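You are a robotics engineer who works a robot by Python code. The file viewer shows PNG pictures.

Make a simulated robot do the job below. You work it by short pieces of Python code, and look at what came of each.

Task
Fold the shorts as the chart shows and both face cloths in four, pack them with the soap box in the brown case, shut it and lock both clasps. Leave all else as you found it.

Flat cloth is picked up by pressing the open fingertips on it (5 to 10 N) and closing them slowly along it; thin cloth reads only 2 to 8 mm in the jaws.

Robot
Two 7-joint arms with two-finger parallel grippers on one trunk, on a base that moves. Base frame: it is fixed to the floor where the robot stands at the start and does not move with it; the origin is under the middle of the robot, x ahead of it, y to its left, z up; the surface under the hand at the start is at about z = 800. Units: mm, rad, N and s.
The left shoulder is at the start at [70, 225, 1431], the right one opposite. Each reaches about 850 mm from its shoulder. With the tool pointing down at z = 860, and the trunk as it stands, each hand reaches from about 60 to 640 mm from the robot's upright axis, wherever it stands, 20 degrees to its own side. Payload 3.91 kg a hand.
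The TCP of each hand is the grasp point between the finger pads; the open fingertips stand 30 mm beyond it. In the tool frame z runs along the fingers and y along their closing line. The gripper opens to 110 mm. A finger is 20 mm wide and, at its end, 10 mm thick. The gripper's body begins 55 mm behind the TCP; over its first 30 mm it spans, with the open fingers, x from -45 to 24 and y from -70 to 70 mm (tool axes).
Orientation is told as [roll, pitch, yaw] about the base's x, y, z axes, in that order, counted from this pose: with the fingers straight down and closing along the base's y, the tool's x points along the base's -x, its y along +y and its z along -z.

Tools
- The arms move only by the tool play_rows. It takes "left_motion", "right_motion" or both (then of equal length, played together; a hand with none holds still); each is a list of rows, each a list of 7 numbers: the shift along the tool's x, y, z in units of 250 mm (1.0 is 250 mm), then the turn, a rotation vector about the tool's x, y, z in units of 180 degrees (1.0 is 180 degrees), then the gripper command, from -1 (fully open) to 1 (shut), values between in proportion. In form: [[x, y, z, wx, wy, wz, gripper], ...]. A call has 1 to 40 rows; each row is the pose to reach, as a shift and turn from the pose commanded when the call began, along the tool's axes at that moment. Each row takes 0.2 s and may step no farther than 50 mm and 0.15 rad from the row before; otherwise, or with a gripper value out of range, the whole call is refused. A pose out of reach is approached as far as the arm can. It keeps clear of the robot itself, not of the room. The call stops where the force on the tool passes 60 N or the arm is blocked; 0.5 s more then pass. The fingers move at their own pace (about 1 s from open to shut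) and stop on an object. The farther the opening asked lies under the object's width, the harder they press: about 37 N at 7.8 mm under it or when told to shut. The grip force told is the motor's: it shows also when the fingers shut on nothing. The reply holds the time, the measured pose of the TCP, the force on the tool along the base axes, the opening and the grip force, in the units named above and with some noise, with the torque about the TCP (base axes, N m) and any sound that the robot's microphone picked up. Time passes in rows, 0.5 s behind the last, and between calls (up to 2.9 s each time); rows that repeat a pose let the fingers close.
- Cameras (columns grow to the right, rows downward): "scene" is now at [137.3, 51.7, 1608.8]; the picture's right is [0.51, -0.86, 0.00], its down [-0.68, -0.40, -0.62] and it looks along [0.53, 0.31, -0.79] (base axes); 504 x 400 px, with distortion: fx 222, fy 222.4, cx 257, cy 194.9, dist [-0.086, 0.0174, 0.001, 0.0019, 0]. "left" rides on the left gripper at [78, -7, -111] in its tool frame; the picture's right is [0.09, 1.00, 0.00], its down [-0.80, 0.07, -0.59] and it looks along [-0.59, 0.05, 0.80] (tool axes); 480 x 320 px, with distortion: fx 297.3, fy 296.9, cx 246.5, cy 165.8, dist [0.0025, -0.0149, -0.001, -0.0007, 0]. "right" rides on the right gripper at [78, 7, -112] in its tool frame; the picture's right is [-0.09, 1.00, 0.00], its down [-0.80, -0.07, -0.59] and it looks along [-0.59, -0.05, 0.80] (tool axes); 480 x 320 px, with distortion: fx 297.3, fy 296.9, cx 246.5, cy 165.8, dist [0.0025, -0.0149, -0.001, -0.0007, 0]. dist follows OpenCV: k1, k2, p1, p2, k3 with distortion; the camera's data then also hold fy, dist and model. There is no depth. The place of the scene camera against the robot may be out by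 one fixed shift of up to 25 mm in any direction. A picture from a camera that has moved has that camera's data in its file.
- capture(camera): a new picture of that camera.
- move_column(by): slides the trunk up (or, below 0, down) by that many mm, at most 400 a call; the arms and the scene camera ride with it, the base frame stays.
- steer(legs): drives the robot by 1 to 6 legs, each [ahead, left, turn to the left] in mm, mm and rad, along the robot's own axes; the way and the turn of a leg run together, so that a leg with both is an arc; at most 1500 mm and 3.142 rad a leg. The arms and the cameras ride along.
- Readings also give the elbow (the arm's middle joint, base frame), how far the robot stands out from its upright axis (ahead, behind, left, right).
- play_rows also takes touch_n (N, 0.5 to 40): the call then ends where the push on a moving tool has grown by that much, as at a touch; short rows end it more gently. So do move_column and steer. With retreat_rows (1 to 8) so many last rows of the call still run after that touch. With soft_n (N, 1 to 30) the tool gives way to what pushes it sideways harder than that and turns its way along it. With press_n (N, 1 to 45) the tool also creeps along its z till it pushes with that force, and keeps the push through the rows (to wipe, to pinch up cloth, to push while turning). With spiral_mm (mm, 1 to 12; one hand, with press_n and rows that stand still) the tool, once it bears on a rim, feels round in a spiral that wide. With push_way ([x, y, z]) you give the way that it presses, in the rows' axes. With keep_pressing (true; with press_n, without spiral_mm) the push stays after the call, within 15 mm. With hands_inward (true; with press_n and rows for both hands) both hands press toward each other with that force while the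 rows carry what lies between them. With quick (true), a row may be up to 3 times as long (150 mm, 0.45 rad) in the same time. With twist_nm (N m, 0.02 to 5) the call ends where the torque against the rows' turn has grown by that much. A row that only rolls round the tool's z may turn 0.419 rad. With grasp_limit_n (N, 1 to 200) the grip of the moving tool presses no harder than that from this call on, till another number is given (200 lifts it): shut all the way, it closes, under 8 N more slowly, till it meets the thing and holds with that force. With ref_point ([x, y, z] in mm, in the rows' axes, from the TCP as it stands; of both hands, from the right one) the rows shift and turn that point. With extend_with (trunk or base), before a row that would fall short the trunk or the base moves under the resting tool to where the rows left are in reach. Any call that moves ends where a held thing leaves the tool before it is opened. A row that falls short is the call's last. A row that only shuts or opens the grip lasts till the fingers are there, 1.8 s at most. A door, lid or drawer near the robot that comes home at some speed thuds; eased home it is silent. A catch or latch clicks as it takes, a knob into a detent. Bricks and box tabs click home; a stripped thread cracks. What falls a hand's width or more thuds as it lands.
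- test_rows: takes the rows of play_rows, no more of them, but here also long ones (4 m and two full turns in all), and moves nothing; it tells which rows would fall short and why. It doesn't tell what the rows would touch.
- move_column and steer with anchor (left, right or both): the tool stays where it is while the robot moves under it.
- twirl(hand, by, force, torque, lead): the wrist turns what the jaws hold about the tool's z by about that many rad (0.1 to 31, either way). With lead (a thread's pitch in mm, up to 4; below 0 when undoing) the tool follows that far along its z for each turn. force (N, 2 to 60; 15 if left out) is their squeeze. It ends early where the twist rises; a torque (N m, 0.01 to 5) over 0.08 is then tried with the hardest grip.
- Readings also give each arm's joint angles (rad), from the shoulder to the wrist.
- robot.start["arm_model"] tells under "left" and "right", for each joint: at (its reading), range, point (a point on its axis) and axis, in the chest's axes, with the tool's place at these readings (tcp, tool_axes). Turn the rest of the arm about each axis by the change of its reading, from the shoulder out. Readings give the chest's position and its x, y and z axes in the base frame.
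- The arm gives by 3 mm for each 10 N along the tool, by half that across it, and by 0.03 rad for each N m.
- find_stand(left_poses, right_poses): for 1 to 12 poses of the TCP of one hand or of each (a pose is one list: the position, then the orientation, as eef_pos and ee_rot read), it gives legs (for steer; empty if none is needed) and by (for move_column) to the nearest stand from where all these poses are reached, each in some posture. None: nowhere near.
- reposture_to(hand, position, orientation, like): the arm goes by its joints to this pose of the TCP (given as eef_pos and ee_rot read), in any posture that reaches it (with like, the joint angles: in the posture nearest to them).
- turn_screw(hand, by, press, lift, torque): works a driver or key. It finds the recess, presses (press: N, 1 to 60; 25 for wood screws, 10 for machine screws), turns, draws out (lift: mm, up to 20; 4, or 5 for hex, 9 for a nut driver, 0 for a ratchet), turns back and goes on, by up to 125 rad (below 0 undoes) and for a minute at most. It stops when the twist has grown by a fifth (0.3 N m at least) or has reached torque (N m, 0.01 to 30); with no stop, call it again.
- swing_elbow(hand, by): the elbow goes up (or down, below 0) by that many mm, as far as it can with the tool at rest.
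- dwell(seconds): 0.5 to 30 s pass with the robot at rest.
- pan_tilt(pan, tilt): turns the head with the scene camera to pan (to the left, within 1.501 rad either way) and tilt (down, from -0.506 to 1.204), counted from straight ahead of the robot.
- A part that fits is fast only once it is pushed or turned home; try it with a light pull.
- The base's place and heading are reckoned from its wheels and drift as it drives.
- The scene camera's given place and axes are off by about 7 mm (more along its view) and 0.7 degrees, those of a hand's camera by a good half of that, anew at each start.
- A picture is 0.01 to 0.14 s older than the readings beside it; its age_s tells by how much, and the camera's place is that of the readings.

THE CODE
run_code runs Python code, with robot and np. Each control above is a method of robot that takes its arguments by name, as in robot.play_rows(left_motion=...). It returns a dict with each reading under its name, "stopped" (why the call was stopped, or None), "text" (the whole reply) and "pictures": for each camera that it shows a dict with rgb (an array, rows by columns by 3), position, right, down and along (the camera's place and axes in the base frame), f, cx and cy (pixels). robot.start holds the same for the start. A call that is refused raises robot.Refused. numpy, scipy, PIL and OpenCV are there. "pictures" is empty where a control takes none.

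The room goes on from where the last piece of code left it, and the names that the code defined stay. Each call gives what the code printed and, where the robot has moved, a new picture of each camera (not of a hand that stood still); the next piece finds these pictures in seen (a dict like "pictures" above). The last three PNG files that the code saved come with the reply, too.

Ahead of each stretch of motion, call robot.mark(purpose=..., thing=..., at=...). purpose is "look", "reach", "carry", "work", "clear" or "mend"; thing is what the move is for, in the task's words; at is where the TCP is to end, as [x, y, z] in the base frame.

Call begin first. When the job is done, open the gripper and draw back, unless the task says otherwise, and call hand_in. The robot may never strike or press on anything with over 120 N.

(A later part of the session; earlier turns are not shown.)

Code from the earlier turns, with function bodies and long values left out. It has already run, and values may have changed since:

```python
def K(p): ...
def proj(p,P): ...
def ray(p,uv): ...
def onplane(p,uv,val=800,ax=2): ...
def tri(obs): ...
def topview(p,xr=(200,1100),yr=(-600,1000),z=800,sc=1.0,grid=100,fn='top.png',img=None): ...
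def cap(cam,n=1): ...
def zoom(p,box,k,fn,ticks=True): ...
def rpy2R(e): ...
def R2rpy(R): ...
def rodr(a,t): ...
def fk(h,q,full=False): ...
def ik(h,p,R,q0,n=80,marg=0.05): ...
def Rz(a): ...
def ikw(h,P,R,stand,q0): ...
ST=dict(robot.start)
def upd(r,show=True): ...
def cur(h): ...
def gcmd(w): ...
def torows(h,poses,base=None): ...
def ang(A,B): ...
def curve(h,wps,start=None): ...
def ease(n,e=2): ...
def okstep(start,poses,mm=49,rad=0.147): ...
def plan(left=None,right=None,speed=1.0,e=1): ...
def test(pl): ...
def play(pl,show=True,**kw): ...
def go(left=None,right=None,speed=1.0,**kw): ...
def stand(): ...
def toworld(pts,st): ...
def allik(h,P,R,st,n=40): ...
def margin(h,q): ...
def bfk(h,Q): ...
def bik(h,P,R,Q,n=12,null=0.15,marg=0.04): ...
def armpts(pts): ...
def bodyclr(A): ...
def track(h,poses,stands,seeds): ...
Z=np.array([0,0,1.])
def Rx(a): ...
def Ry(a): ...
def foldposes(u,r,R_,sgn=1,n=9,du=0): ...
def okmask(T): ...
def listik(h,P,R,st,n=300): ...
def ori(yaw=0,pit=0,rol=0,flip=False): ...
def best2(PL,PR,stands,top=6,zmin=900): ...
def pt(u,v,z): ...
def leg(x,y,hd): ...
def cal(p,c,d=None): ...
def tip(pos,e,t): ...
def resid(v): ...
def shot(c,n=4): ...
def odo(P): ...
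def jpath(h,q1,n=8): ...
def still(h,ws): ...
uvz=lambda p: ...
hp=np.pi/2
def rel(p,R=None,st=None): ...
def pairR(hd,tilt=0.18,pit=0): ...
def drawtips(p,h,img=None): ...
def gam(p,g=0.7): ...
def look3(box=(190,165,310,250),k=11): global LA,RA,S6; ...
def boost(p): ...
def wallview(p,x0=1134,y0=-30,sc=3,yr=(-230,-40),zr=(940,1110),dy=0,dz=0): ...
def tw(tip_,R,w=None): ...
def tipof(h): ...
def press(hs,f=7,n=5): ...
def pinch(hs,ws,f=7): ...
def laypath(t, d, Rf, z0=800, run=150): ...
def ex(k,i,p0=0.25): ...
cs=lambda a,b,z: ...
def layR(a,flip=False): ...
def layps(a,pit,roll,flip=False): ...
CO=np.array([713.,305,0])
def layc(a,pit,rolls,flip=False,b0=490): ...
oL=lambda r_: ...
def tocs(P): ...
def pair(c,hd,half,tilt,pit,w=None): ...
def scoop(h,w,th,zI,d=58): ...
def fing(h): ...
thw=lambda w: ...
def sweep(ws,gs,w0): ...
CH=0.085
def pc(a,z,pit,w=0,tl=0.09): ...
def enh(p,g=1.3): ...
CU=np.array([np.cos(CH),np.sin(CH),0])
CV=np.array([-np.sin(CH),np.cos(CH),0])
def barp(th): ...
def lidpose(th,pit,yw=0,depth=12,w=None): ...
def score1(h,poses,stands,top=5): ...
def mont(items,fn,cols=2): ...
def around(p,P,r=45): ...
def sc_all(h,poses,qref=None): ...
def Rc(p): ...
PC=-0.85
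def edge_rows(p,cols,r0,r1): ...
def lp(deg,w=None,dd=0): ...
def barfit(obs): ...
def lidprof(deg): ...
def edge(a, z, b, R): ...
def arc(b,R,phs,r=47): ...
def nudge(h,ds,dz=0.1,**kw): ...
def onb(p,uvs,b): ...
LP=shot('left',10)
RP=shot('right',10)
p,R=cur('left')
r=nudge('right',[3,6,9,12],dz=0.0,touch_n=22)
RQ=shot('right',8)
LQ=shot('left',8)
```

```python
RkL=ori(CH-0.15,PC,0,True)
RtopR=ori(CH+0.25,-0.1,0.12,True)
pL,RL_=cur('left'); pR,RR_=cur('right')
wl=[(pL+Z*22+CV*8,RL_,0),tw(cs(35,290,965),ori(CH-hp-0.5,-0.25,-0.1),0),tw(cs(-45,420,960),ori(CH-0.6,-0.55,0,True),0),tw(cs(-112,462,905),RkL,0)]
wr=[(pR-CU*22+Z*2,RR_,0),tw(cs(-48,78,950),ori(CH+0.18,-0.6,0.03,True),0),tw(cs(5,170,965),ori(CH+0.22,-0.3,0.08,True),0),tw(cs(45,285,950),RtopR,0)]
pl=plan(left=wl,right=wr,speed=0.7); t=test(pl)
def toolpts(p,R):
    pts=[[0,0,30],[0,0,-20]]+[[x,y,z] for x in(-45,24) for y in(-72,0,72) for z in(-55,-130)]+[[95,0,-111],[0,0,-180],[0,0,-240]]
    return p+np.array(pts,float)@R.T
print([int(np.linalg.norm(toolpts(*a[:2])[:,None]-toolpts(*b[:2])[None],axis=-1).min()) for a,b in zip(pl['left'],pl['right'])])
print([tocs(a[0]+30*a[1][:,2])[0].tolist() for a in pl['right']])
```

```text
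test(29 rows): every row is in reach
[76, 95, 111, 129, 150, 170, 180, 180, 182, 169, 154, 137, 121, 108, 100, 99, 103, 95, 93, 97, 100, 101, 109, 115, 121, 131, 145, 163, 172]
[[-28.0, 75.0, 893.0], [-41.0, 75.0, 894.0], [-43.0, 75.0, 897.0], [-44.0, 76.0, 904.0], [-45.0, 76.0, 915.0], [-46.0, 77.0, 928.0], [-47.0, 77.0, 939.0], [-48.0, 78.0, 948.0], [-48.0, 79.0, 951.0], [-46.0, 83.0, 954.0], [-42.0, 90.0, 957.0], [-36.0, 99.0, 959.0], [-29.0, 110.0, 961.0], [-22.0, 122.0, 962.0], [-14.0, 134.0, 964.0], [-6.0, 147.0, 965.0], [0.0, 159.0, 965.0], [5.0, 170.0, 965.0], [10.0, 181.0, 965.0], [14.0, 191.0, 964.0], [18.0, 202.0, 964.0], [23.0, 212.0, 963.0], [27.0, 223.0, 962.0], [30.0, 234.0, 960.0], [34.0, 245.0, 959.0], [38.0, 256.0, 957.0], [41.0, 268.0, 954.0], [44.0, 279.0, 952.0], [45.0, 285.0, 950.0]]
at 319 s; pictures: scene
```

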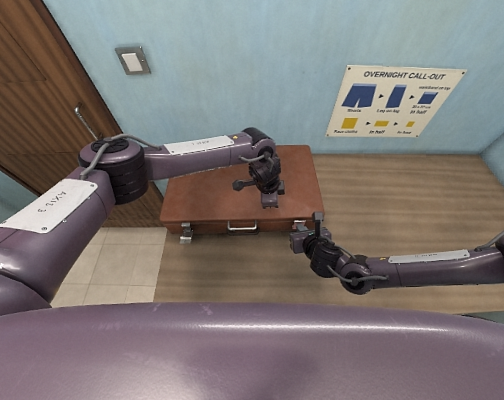

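```python
robot.mark(purpose="clear",thing="right clasp",at=list(map(float,(pR-CU*25).round())))
pl={'left':[(pL+CU*a+Z*z,RL_,0) for a,z in((3,2),(6,8),(7,20),(7,34))],'right':[(pR-CU*d,RR_,0) for d in(8,19,33,45)]}
play(pl); print(tocs(tipof('left')),tocs(tipof('right')))
RQ=shot('right',4); zoom(gam(RQ),(170,20,350,170),5,'a.png')
wl=[tw(cs(35,290,965),ori(CH-hp-0.5,-0.25,-0.1),0),tw(cs(-45,420,960),ori(CH-0.6,-0.55,0,True),0),tw(cs(-112,462,905),RkL,0)]
wr=[tw(cs(-46,78,950),ori(CH+0.18,-0.6,0.03,True),0),tw(cs(5,165,965),ori(CH+0.22,-0.3,0.08,True),0),tw(cs(45,285,950),RtopR,0)]
pl=plan(left=wl,right=wr,speed=0.8); t=test(pl)
dd=[int(np.linalg.norm(toolpts(*a[:2])[:,None]-toolpts(*b[:2])[None],axis=-1).min()) for a,b in zip(pl['left'],pl['right'])]; print(dd)
```

```text
t 320.7 stopped: None | base [239.8, 486.9, 0.082] chest z 1399.0
   left [754.4, 473.4, 959.3] [0.099, -0.154, -1.504] F [0.7, 2.1, -0.4] w 0.0 28.5 elb [573.0, 745.0, 1299.0]
   right [640.5, 370.0, 915.0] [-0.007, 0.848, -2.913] F [0.2, 0.5, 0.5] w 0.0 0.0 elb [479.0, 62.0, 1243.0]
   > left joints allow a turn about the tool's z of: [4.538, -3.142]
   > right joints allow a turn about the tool's z of: [6.283, -1.222]
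   > stops so far: 1
[[ 58. 160. 930.]] [[-44.  74. 895.]]
test(25 rows): every row is in reach
[89, 101, 125, 153, 176, 179, 181, 169, 152, 133, 116, 104, 100, 105, 97, 94, 99, 101, 104, 114, 119, 128, 143, 162, 172]
at 321 s; pictures: scene, right, left, a.png
```

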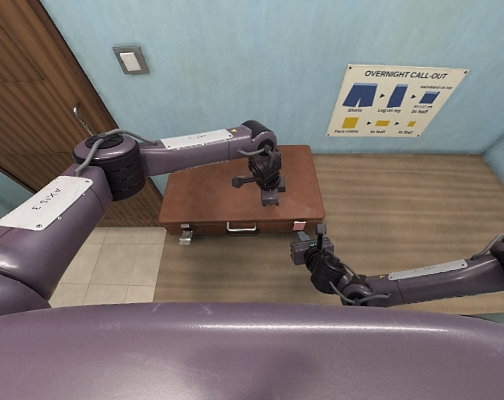

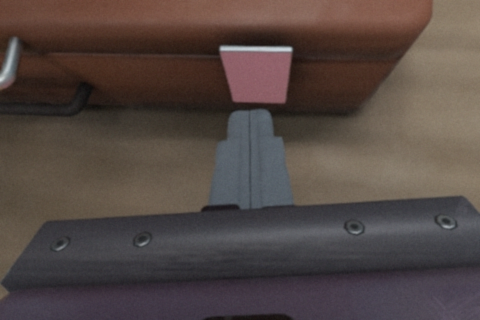

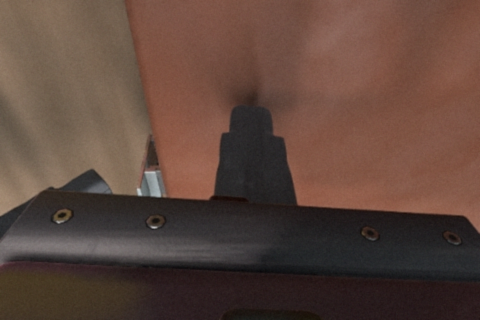

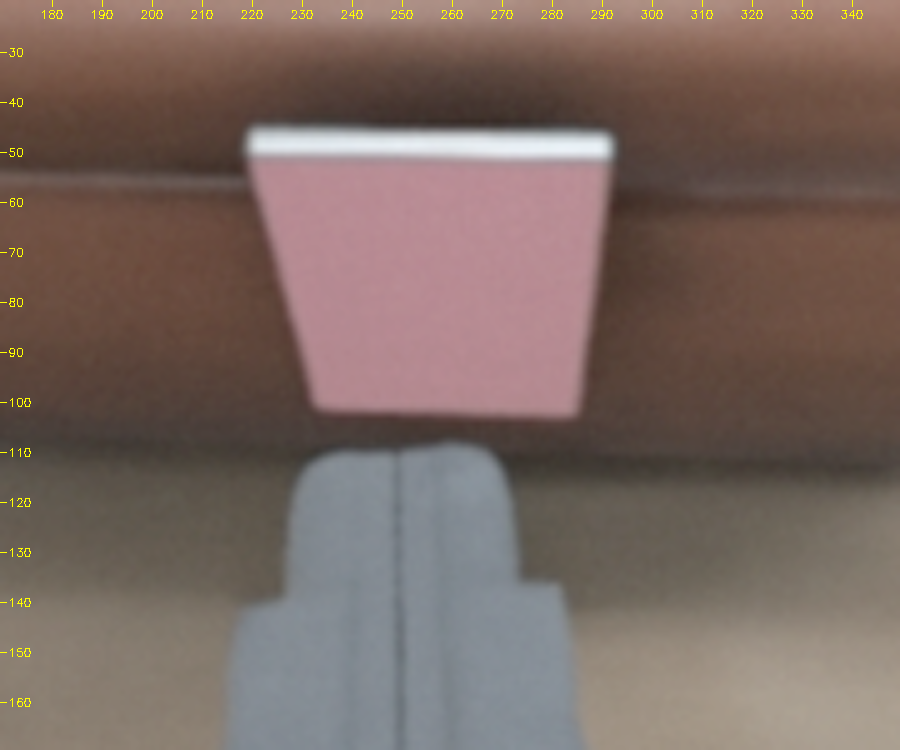

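```python
wr=[tw(cs(-46,78,945),ori(CH+0.18,-0.6,0.03,True),0),tw(cs(-5,135,965),ori(CH+0.22,-0.3,0.08,True),0),tw(cs(35,245,958),RtopR,0)]
pl=plan(left=wl,right=wr,speed=0.85); t=test(pl)
dd=[int(np.linalg.norm(toolpts(*a[:2])[:,None]-toolpts(*b[:2])[None],axis=-1).min()) for a,b in zip(pl['left'],pl['right'])]; print(dd)
if 'every row is in reach' in t['text'] and min(dd)>80:
    robot.mark(purpose="reach",thing="left clasp",at=list(map(float,tw(cs(-66,455,846),RkL)[0].round())))
    r=play(pl)
    if not r['stopped']:
        LR=shot('left',5); zoom(gam(LR),(170,0,350,170),5,'a.png')
        print('clasp guess',proj(LR,np.array([cs(-68,b,876) for b in (437,473)])))
        wl2=[tw(cs(-104,459,872),RkL,0),tw(cs(-92,457,853),RkL,0)]; wr2=[tw(cs(48,330,945),RtopR,0),tw(cs(55,358,925),RtopR,0)]
        pl=plan(left=wl2,right=wr2,speed=0.6); t=test(pl)
        print([int(np.linalg.norm(toolpts(*a[:2])[:,None]-toolpts(*b[:2])[None],axis=-1).min()) for a,b in zip(pl['left'],pl['right'])])
```

```text
test(23 rows): every row is in reach
[90, 105, 134, 163, 181, 181, 178, 164, 148, 135, 127, 125, 132, 130, 129, 133, 140, 144, 148, 151, 161, 177, 186]
t 326.5 stopped: None | base [239.8, 487.0, 0.082] chest z 1398.1
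   left [540.9, 758.1, 923.8] [0.0, 0.85, 3.075] F [-1.1, 2.2, -1.4] w 0.0 28.7 elb [340.0, 994.0, 1289.0]
   right [725.5, 548.1, 987.9] [-0.117, 0.098, -2.806] F [0.0, 0.8, 0.3] w 0.0 0.0 elb [602.0, 244.0, 1278.0]
   > left joints allow a turn about the tool's z of: [0.873, -5.236]
   > right joints allow a turn about the tool's z of: [4.014, -2.793]
   > stops so far: 1
clasp guess [[279.72513328  71.64552762]
 [224.91351349  74.14109294]]
test(5 rows): every row is in reach
[180, 173, 159, 142, 135]
at 327 s; pictures: scene, right, left, a.png
```

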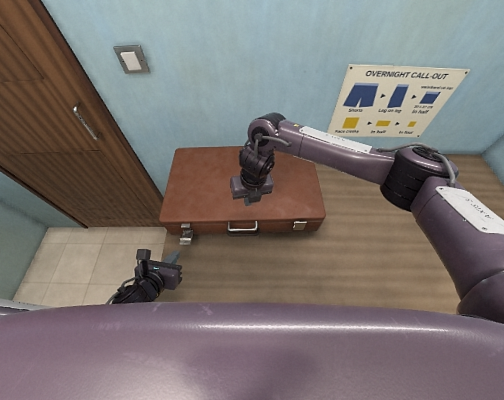

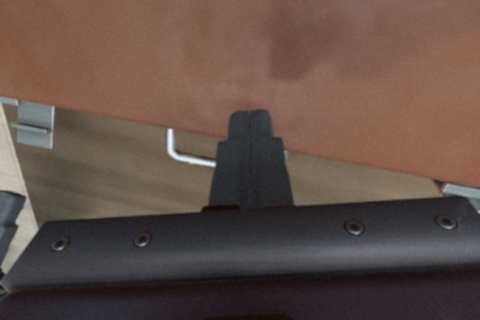

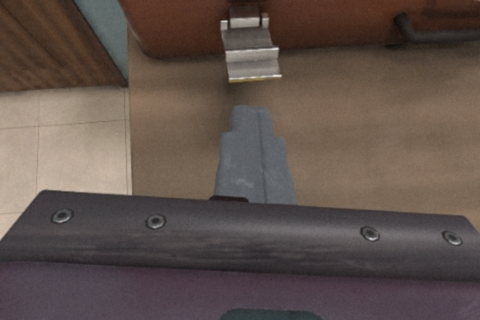

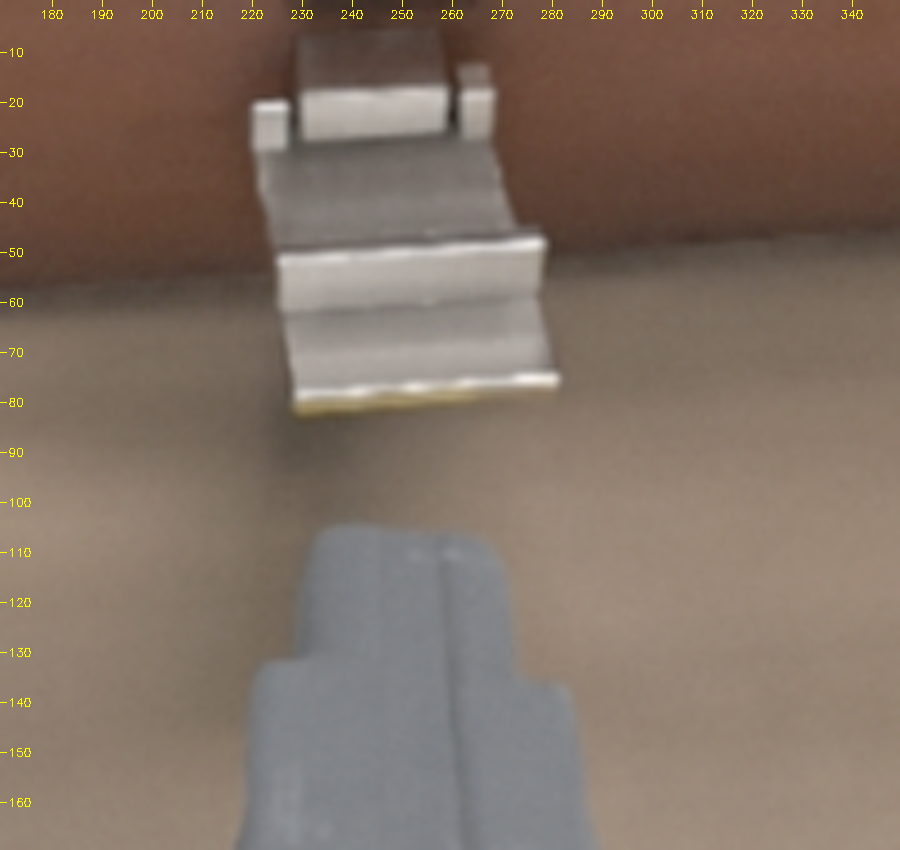

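```python
r=play(pl)
LS=shot('left',5); RS=shot('right',5)
zoom(gam(LS),(170,0,350,170),4,'a.png'); zoom(gam(RS),(0,40,240,200),4,'b.png')
print(proj(LS,np.array([cs(-70,b,876) for b in (436,472)])),proj(RS,np.array([cs(-70,b,876) for b in (436,472)])))
robot.mark(purpose="work",thing="lid of the case",at=list(map(float,tw(cs(55,358,915),RtopR)[0].round())))
p,R=cur('right')
r=upd(robot.play_rows(right_motion=torows('right',[(p-CU*d,R,0) for d in (0,0,0,0,2,4,6,6)]),press_n=35,keep_pressing=True))
print(tocs(tipof('right')))
```

```text
t 328.1 stopped: None | base [239.8, 487.0, 0.082] chest z 1398.1
   left [559.6, 753.1, 873.3] [0.0, 0.85, 3.075] F [-2.0, 3.4, -0.4] w 0.0 28.5 elb [360.0, 973.0, 1256.0]
   right [735.8, 662.3, 954.4] [-0.117, 0.098, -2.806] F [0.1, -0.5, 0.0] w 0.0 0.0 elb [583.0, 378.0, 1283.0]
   > left joints allow a turn about the tool's z of: [1.047, -5.236]
   > right joints allow a turn about the tool's z of: [3.142, -2.618]
   > stops so far: 1
[[291.82958326  55.97777133]
 [215.84731416  59.10824411]] [[145.86876481 211.10488068]
 [107.07860207 202.53065689]]
t 329.8 stopped: None | base [240.0, 486.9, 0.082] chest z 1398.3
   left [559.7, 753.0, 873.3] [-0.002, 0.852, 3.074] F [-2.3, 3.7, -0.9] w 0.0 29.1 elb [361.0, 973.0, 1256.0]
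   right [736.6, 664.1, 944.6] [-0.113, 0.108, -2.806] F [6.1, -5.4, 33.7] w 0.0 1.9 elb [577.0, 387.0, 1280.0]
   > right joints allow a turn about the tool's z of: [2.618, -2.443]
   > stops so far: 1
[[ 56. 360. 915.]]
at 330 s; pictures: scene, right, left, a.png, b.png
```

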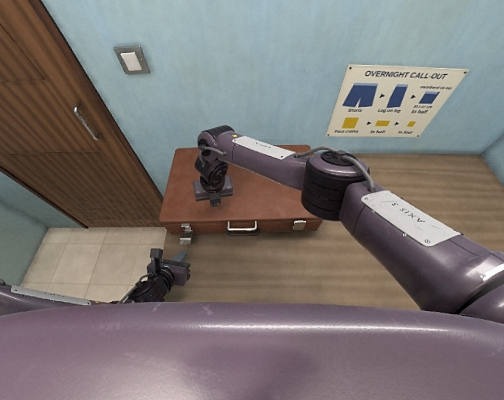

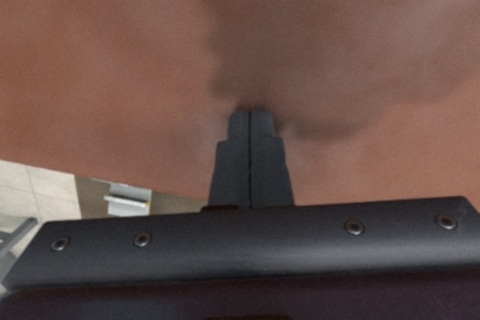

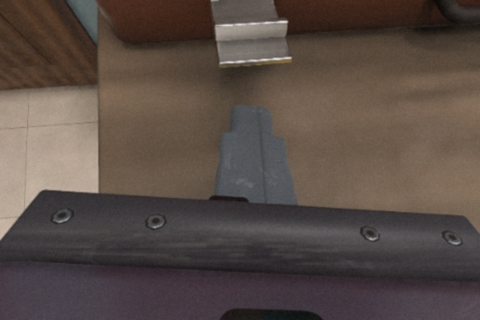

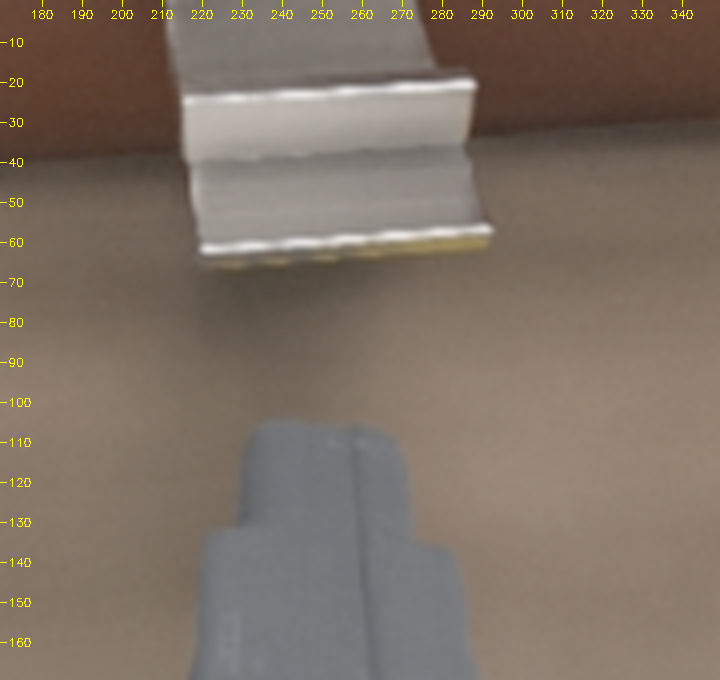

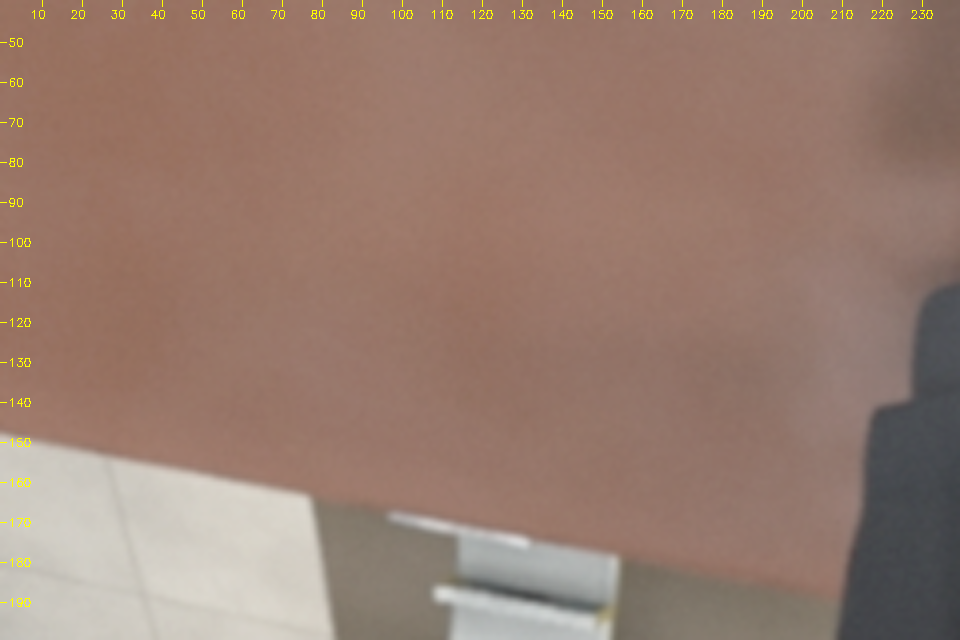

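```python
def arc2(b,R,phs,a0,r=47): return [edge(a0-r*np.cos(np.radians(f)),858+r*np.sin(np.radians(f)),b,R) for f in phs]
wl=[edge(-72.5,854,453,RkL)]+arc2(453,RkL,(0,20,41,62),-15.5)+[edge(-28,902.5,453,RkL)]
pl=plan(left=wl,speed=0.25)
pl['left']+=[edge(a,903.5,453,RkL) for a in(-24,-20,-17,-14,-11,-8,-6)]
t=test(pl)
if 'every row is in reach' in t['text']:
    robot.mark(purpose="work",thing="left clasp",at=list(map(float,edge(-20,902,453,RkL)[0].round())))
    r=play(pl,touch_n=36)
    LT=shot('left',6); zoom(gam(LT),(200,65,300,140),9,'a.png')
    print(tocs(tipof('left')+10*cur('left')[1][:,0]))
```

```text
test(15 rows): every row is in reach
t 335.1 stopped: None | base [239.8, 487.0, 0.082] chest z 1399.6
   left [624.0, 755.7, 912.5] [0.0, 0.819, 3.072] F [-24.9, -1.4, -3.0] w 0.0 29.1 elb [371.0, 986.0, 1290.0]
   right [737.3, 665.4, 944.9] [-0.112, 0.122, -2.807] F [11.3, -3.6, 33.3] w 0.0 1.5 elb [576.0, 390.0, 1281.0]
   > left joints allow a turn about the tool's z of: [1.396, -6.109]
   > stops so far: 1
[[-22. 452. 899.]]
at 335 s; pictures: scene, left, a.png
```

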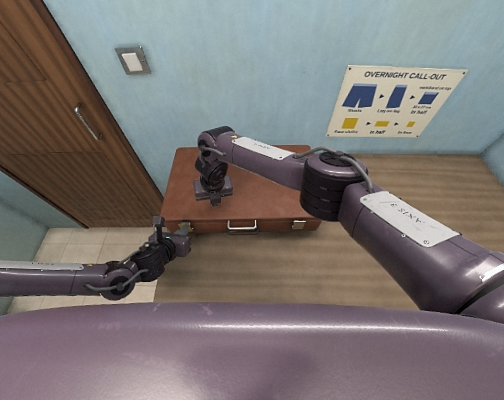

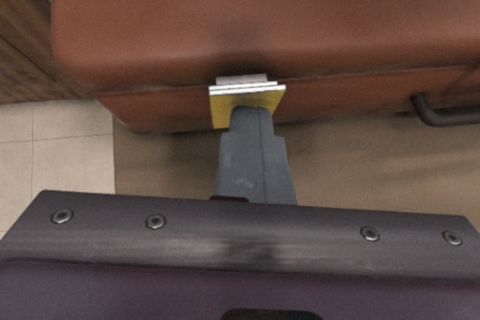

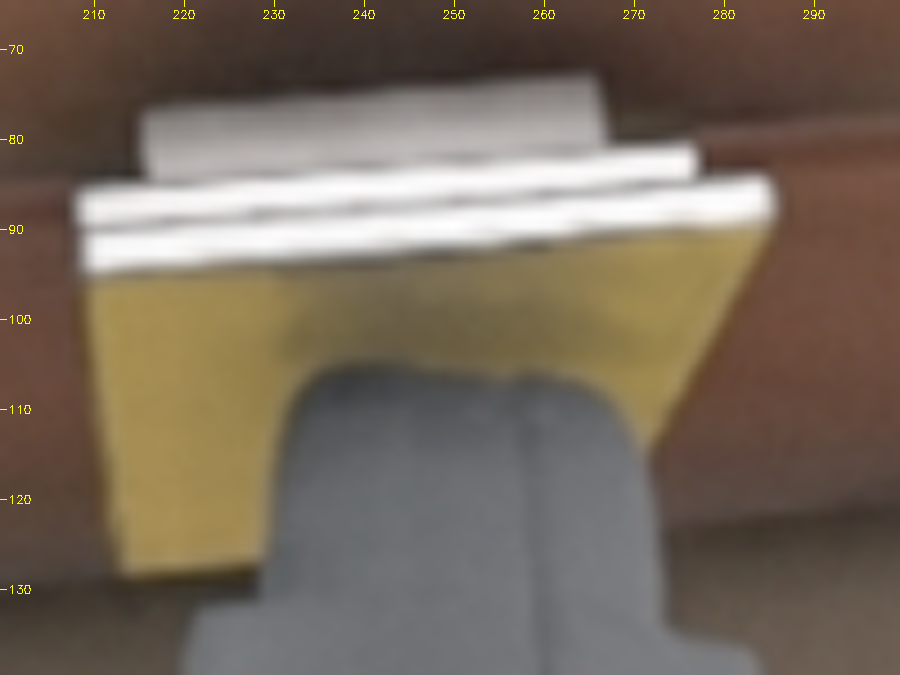

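```python
r=nudge('left',[2.5,5,7.5],dz=0.15,touch_n=16)
LT=shot('left',6); zoom(gam(LT),(200,65,300,140),9,'a.png')
print(tocs(tipof('left')+10*cur('left')[1][:,0]))
```

```text
t 336.0 stopped: None | base [239.9, 487.0, 0.082] chest z 1399.6
   left [629.6, 756.6, 912.9] [0.002, 0.813, 3.072] F [-28.8, 0.0, -3.9] w 0.0 28.7 elb [372.0, 986.0, 1291.0]
   right [739.9, 666.9, 944.8] [-0.113, 0.127, -2.808] F [14.6, -1.8, 33.3] w 0.0 1.4 elb [576.0, 390.0, 1281.0]
   > left joints allow a turn about the tool's z of: [1.396, -6.109]
   > stops so far: 1
[[-16. 453. 900.]]
at 336 s; pictures: scene, left, a.png
```

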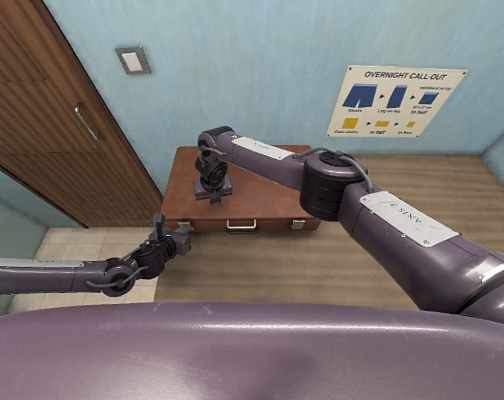

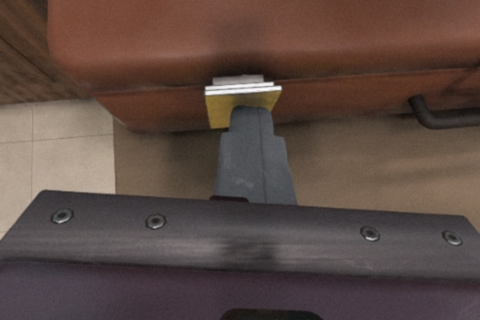

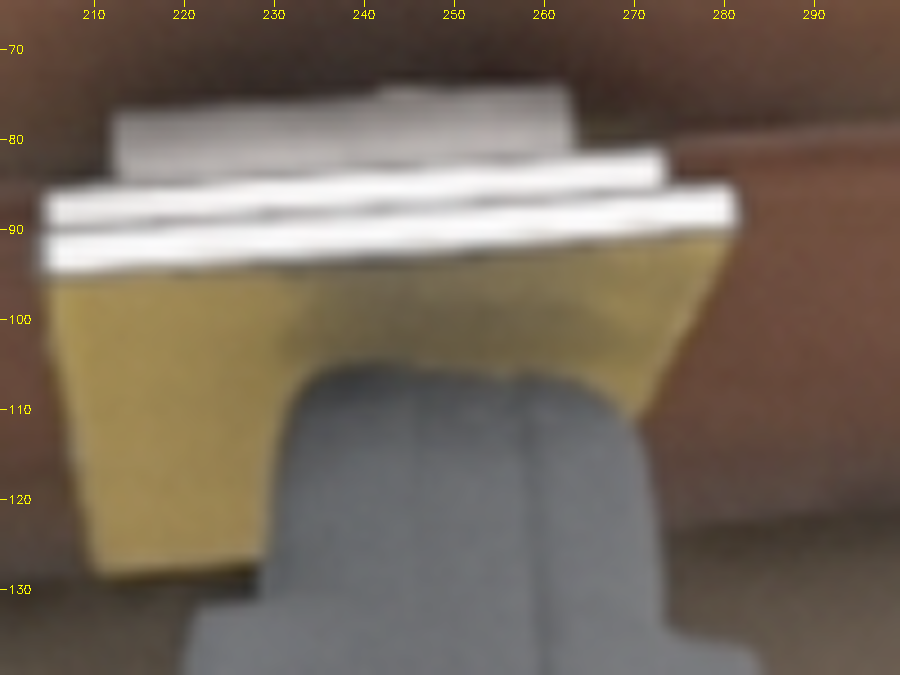

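```python
p,R=cur('right')
r=upd(robot.play_rows(right_motion=torows('right',[(p-CU*d,R,0) for d in (1,3,6,9,12,12)]),press_n=42,keep_pressing=True))
if 'click' not in r['text']:
    r=nudge('left',[3,6,9,12],dz=0.1,touch_n=14)
LT=shot('left',6); zoom(gam(LT),(195,65,295,140),9,'a.png')
print(tocs(tipof('left')+10*cur('left')[1][:,0]))
```

```text
t 337.7 stopped: None | base [239.9, 487.0, 0.082] chest z 1399.7
   left [629.7, 756.1, 912.9] [0.002, 0.813, 3.072] F [-28.9, -0.2, -4.6] w 0.0 28.4 elb [372.0, 986.0, 1291.0]
   right [734.8, 666.8, 945.0] [-0.11, 0.152, -2.812] F [26.5, 0.0, 43.2] w 0.0 2.1 elb [579.0, 379.0, 1277.0]
   > right joints allow a turn about the tool's z of: [2.618, -2.443]
   > stops so far: 1
t 339.3 stopped: stopped in row 4 (left hand): the force on the tool changed by as much as was asked; the commanded pose now lies on the row's line, as far along as the tool got | base [237.6, 487.3, 0.079] chest z 1399.7
   left [631.8, 754.7, 911.2] [0.004, 0.792, 3.063] F [-9.0, 1.9, -0.4] w 0.0 29.2 elb [372.0, 987.0, 1293.0]
   right [732.3, 666.7, 944.7] [-0.115, 0.134, -2.812] F [19.7, -1.5, 45.9] w 0.0 0.9 elb [579.0, 380.0, 1276.9]
   > left joints allow a turn about the tool's z of: [1.396, -6.109]
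   > heard: click
   > stops so far: 1
   > stopped in row 4 (left hand): the force on the tool changed by as much as was asked; the commanded pose now lies on the row's line, as far along as the tool got
[[-15. 450. 897.]]
at 339 s; pictures: scene, right, a.png
```

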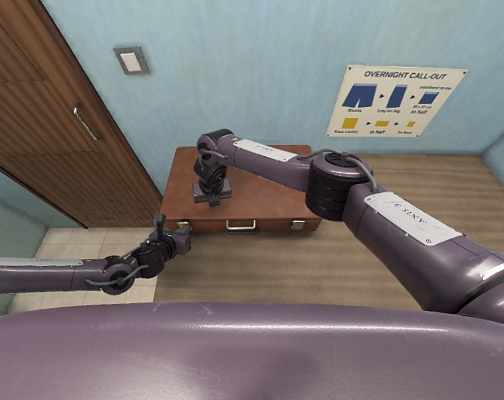

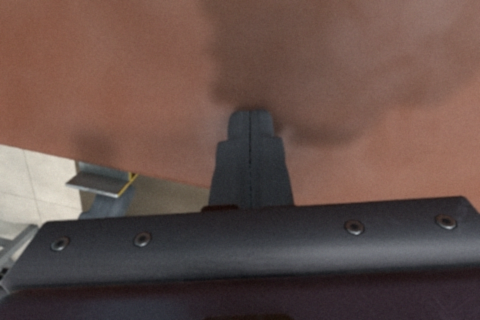

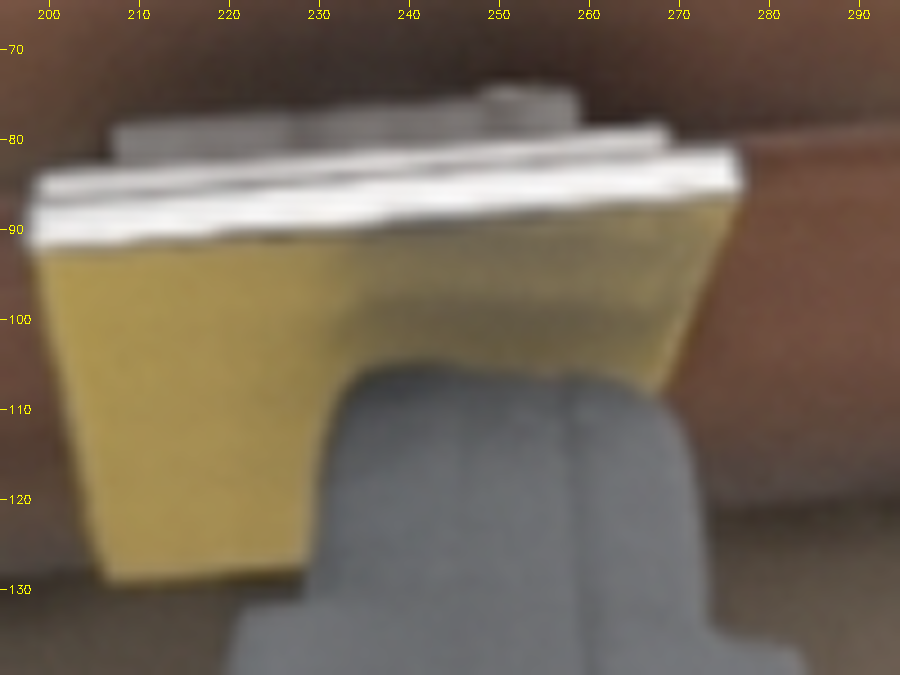

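```python
pL,RL_=cur('left'); pR,RR_=cur('right')
robot.mark(purpose="clear",thing="left clasp",at=list(map(float,(pL-CU*120+Z*90).round())))
pl={'left':[(pL-CU*d,RL_,0) for d in(2,8,18,30,40)],'right':[(pR+CU*a+Z*z,RR_,0) for a,z in((6,2),(13,7),(18,18),(19,36),(19,56))]}
play(pl); print(tocs(tipof('left')),tocs(tipof('right')))
LU=shot('left',4); zoom(gam(LU),(160,10,340,160),5,'a.png')
wl=[tw(cs(-85,468,930),RkL,35),tw(cs(-125,510,1010),ori(CH-0.2,-0.6,0,True),80)]
wr=[tw(cs(30,320,1000),ori(CH+0.25,-0.15,0.1,True),30),tw(cs(-40,150,1040),ori(CH+0.22,-0.35,0.04,True),65),tw(cs(-115,20,1020),ori(CH+0.2,-0.6,0,True),80)]
pl=plan(left=wl,right=wr,speed=0.8); t=test(pl)
dd=[int(np.linalg.norm(toolpts(*a[:2])[:,None]-toolpts(*b[:2])[None],axis=-1).min()) for a,b in zip(pl['left'],pl['right'])]; print(dd)
```

```text
t 341.3 stopped: None | base [237.1, 487.2, 0.081] chest z 1399.5
   left [595.6, 753.4, 912.1] [0.003, 0.801, 3.068] F [-1.9, 4.8, -1.5] w 0.0 29.2 elb [358.0, 990.0, 1290.0]
   right [740.6, 666.0, 977.4] [-0.12, 0.1, -2.806] F [-0.7, 1.3, -0.5] w 0.0 0.1 elb [587.0, 378.0, 1294.0]
   > left joints allow a turn about the tool's z of: [1.222, -5.236]
   > right joints allow a turn about the tool's z of: [3.142, -2.618]
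   > stops so far: 1
[[-58. 453. 891.]] [[ 60. 362. 948.]]
test(11 rows): every row is in reach
[103, 117, 137, 151, 174, 204, 237, 272, 305, 341, 360]
at 341 s; pictures: scene, right, left, a.png
```

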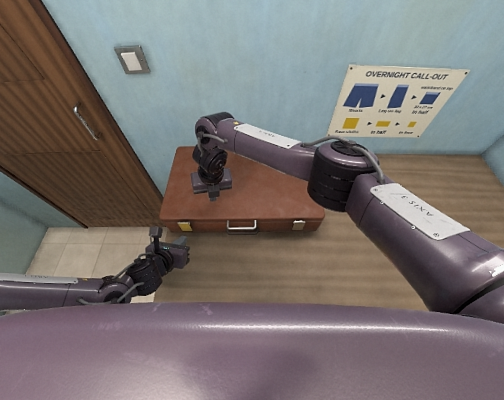

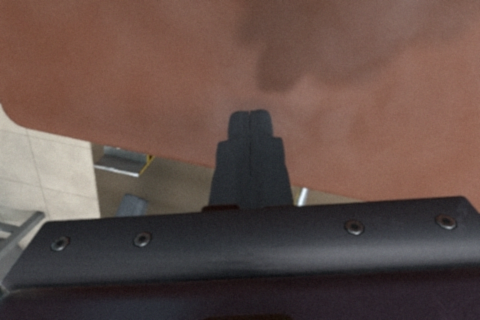

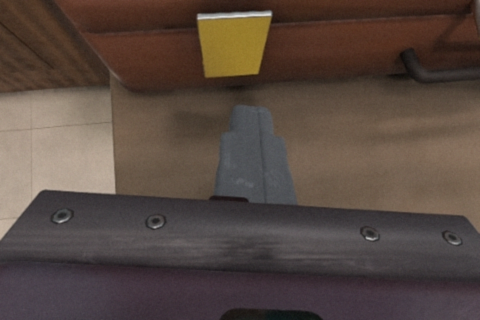

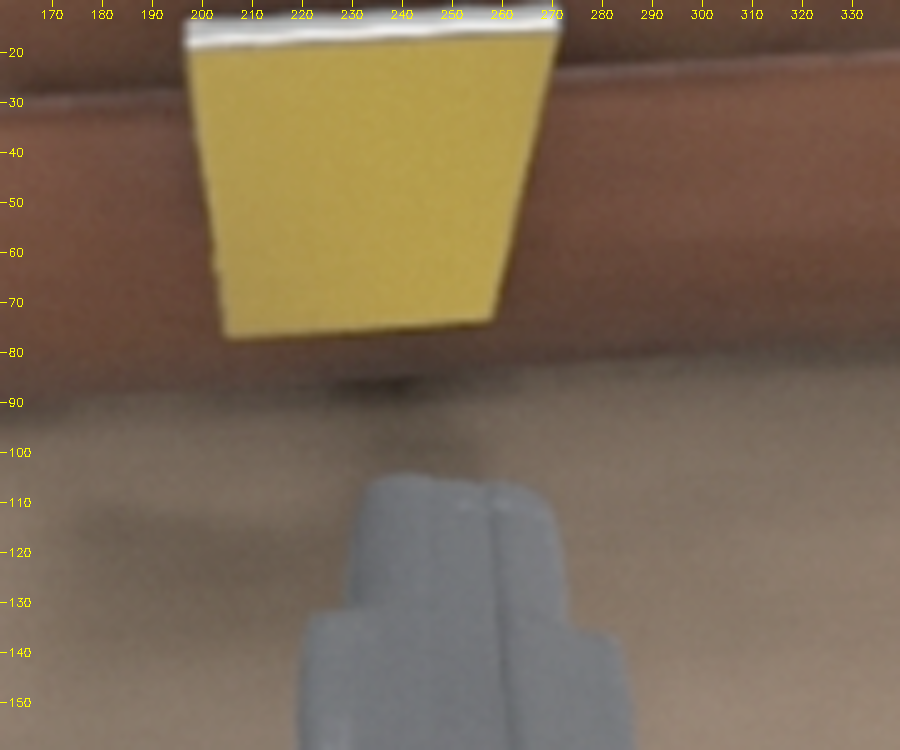

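```python
robot.mark(purpose="clear",thing="brown case",at=list(map(float,wl[-1][0].round())))
play(pl)
SZ=shot('scene',10); zoom(enh(SZ,1.2),(100,30,400,270),3,'a.png')
LZ=shot('left',4); RZ=shot('right',4)
zoom(gam(LZ),(0,0,480,200),2,'b.png'); zoom(gam(RZ),(0,0,480,200),2,'c.png')
print('lid corners now',tocs(onplane(SZ,[(160,220),(325,218),(175,148),(309,146)],910)).tolist())
```

```text
t 345.2 stopped: None | base [237.1, 487.3, 0.081] chest z 1399.5
   left [527.9, 804.3, 1034.3] [0.0, 0.597, 3.028] F [1.5, 4.0, -0.4] w 80.5 0.0 elb [224.0, 1010.0, 1424.0]
   right [580.4, 310.1, 1043.4] [-0.002, 0.599, -2.859] F [-0.1, 0.5, 0.0] w 80.6 0.1 elb [391.0, -24.0, 1375.0]
   > left joints allow a turn about the tool's z of: [1.222, -4.887]
   > right joints allow a turn about the tool's z of: [0.0, 0.0]
   > stops so far: 1
lid corners now [[2.0, 539.0, 910.0], [3.0, -9.0, 910.0], [331.0, 552.0, 910.0], [330.0, 0.0, 910.0]]
at 345 s; pictures: scene, right, left, a.png, b.png, c.png
```

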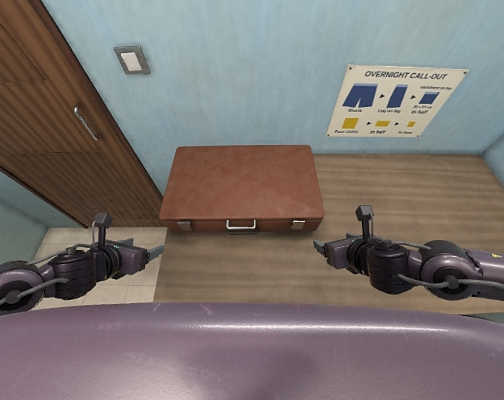

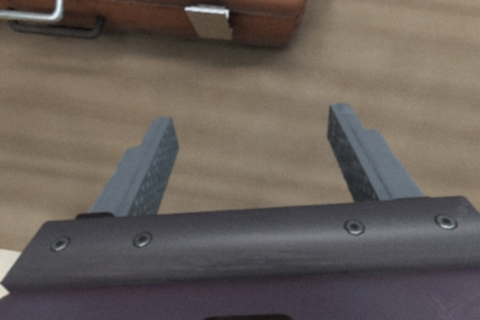

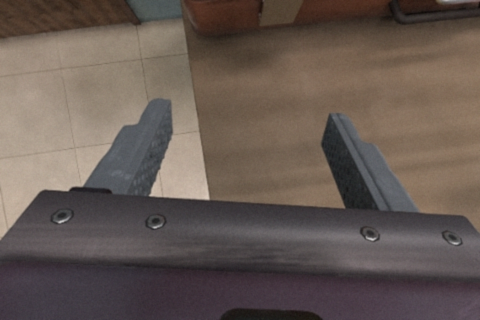

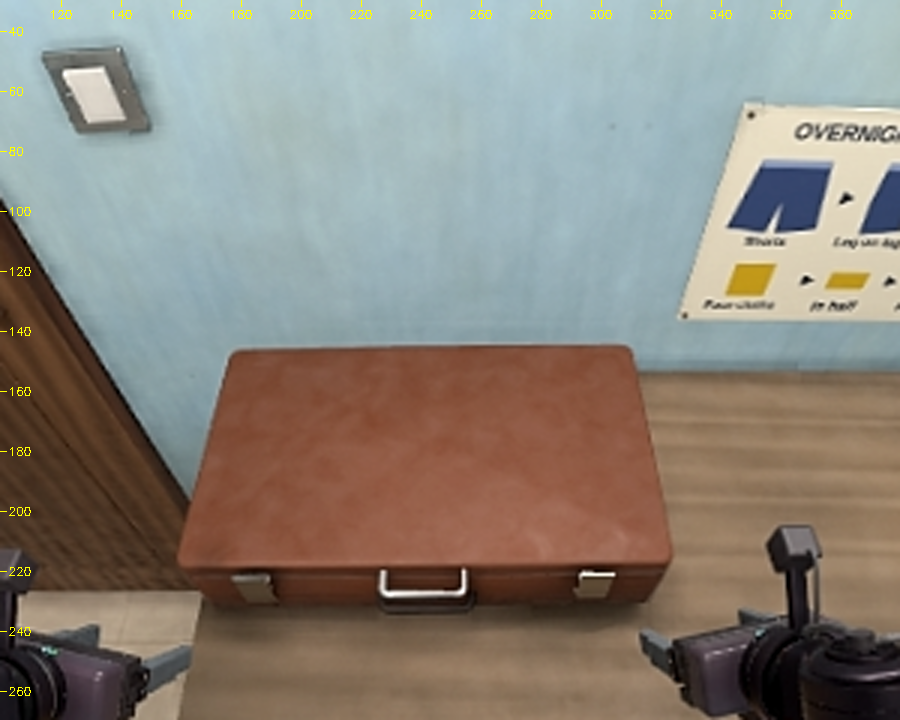

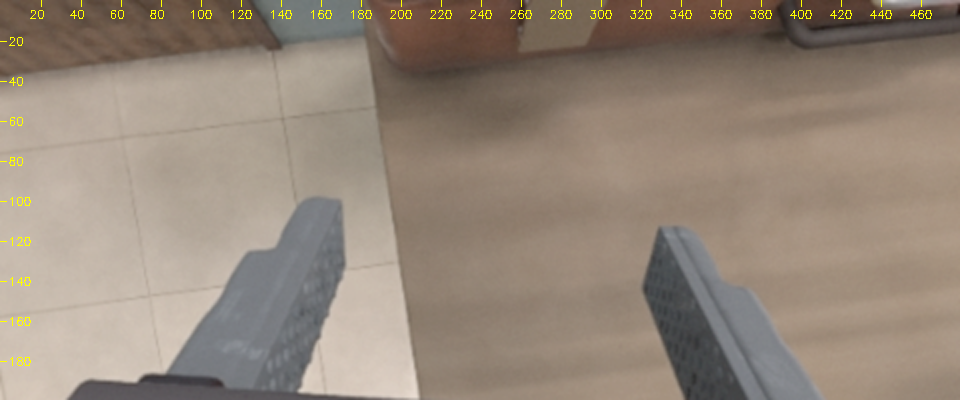

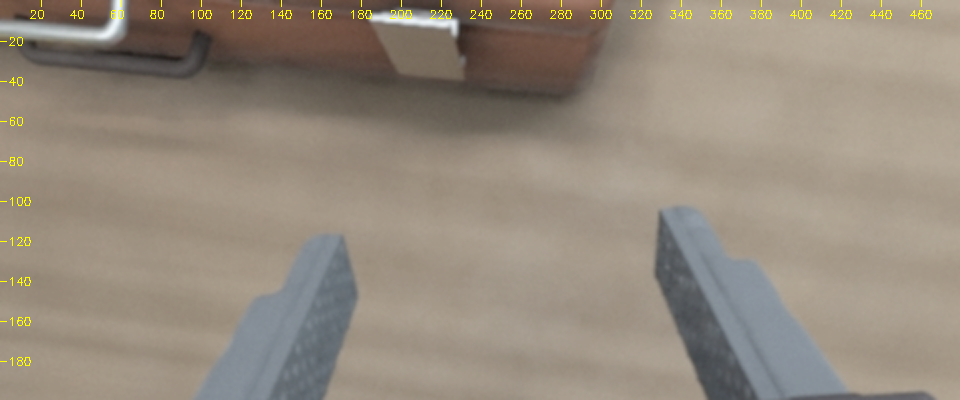

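Request:
hand_in()

```text
Handed in.
```

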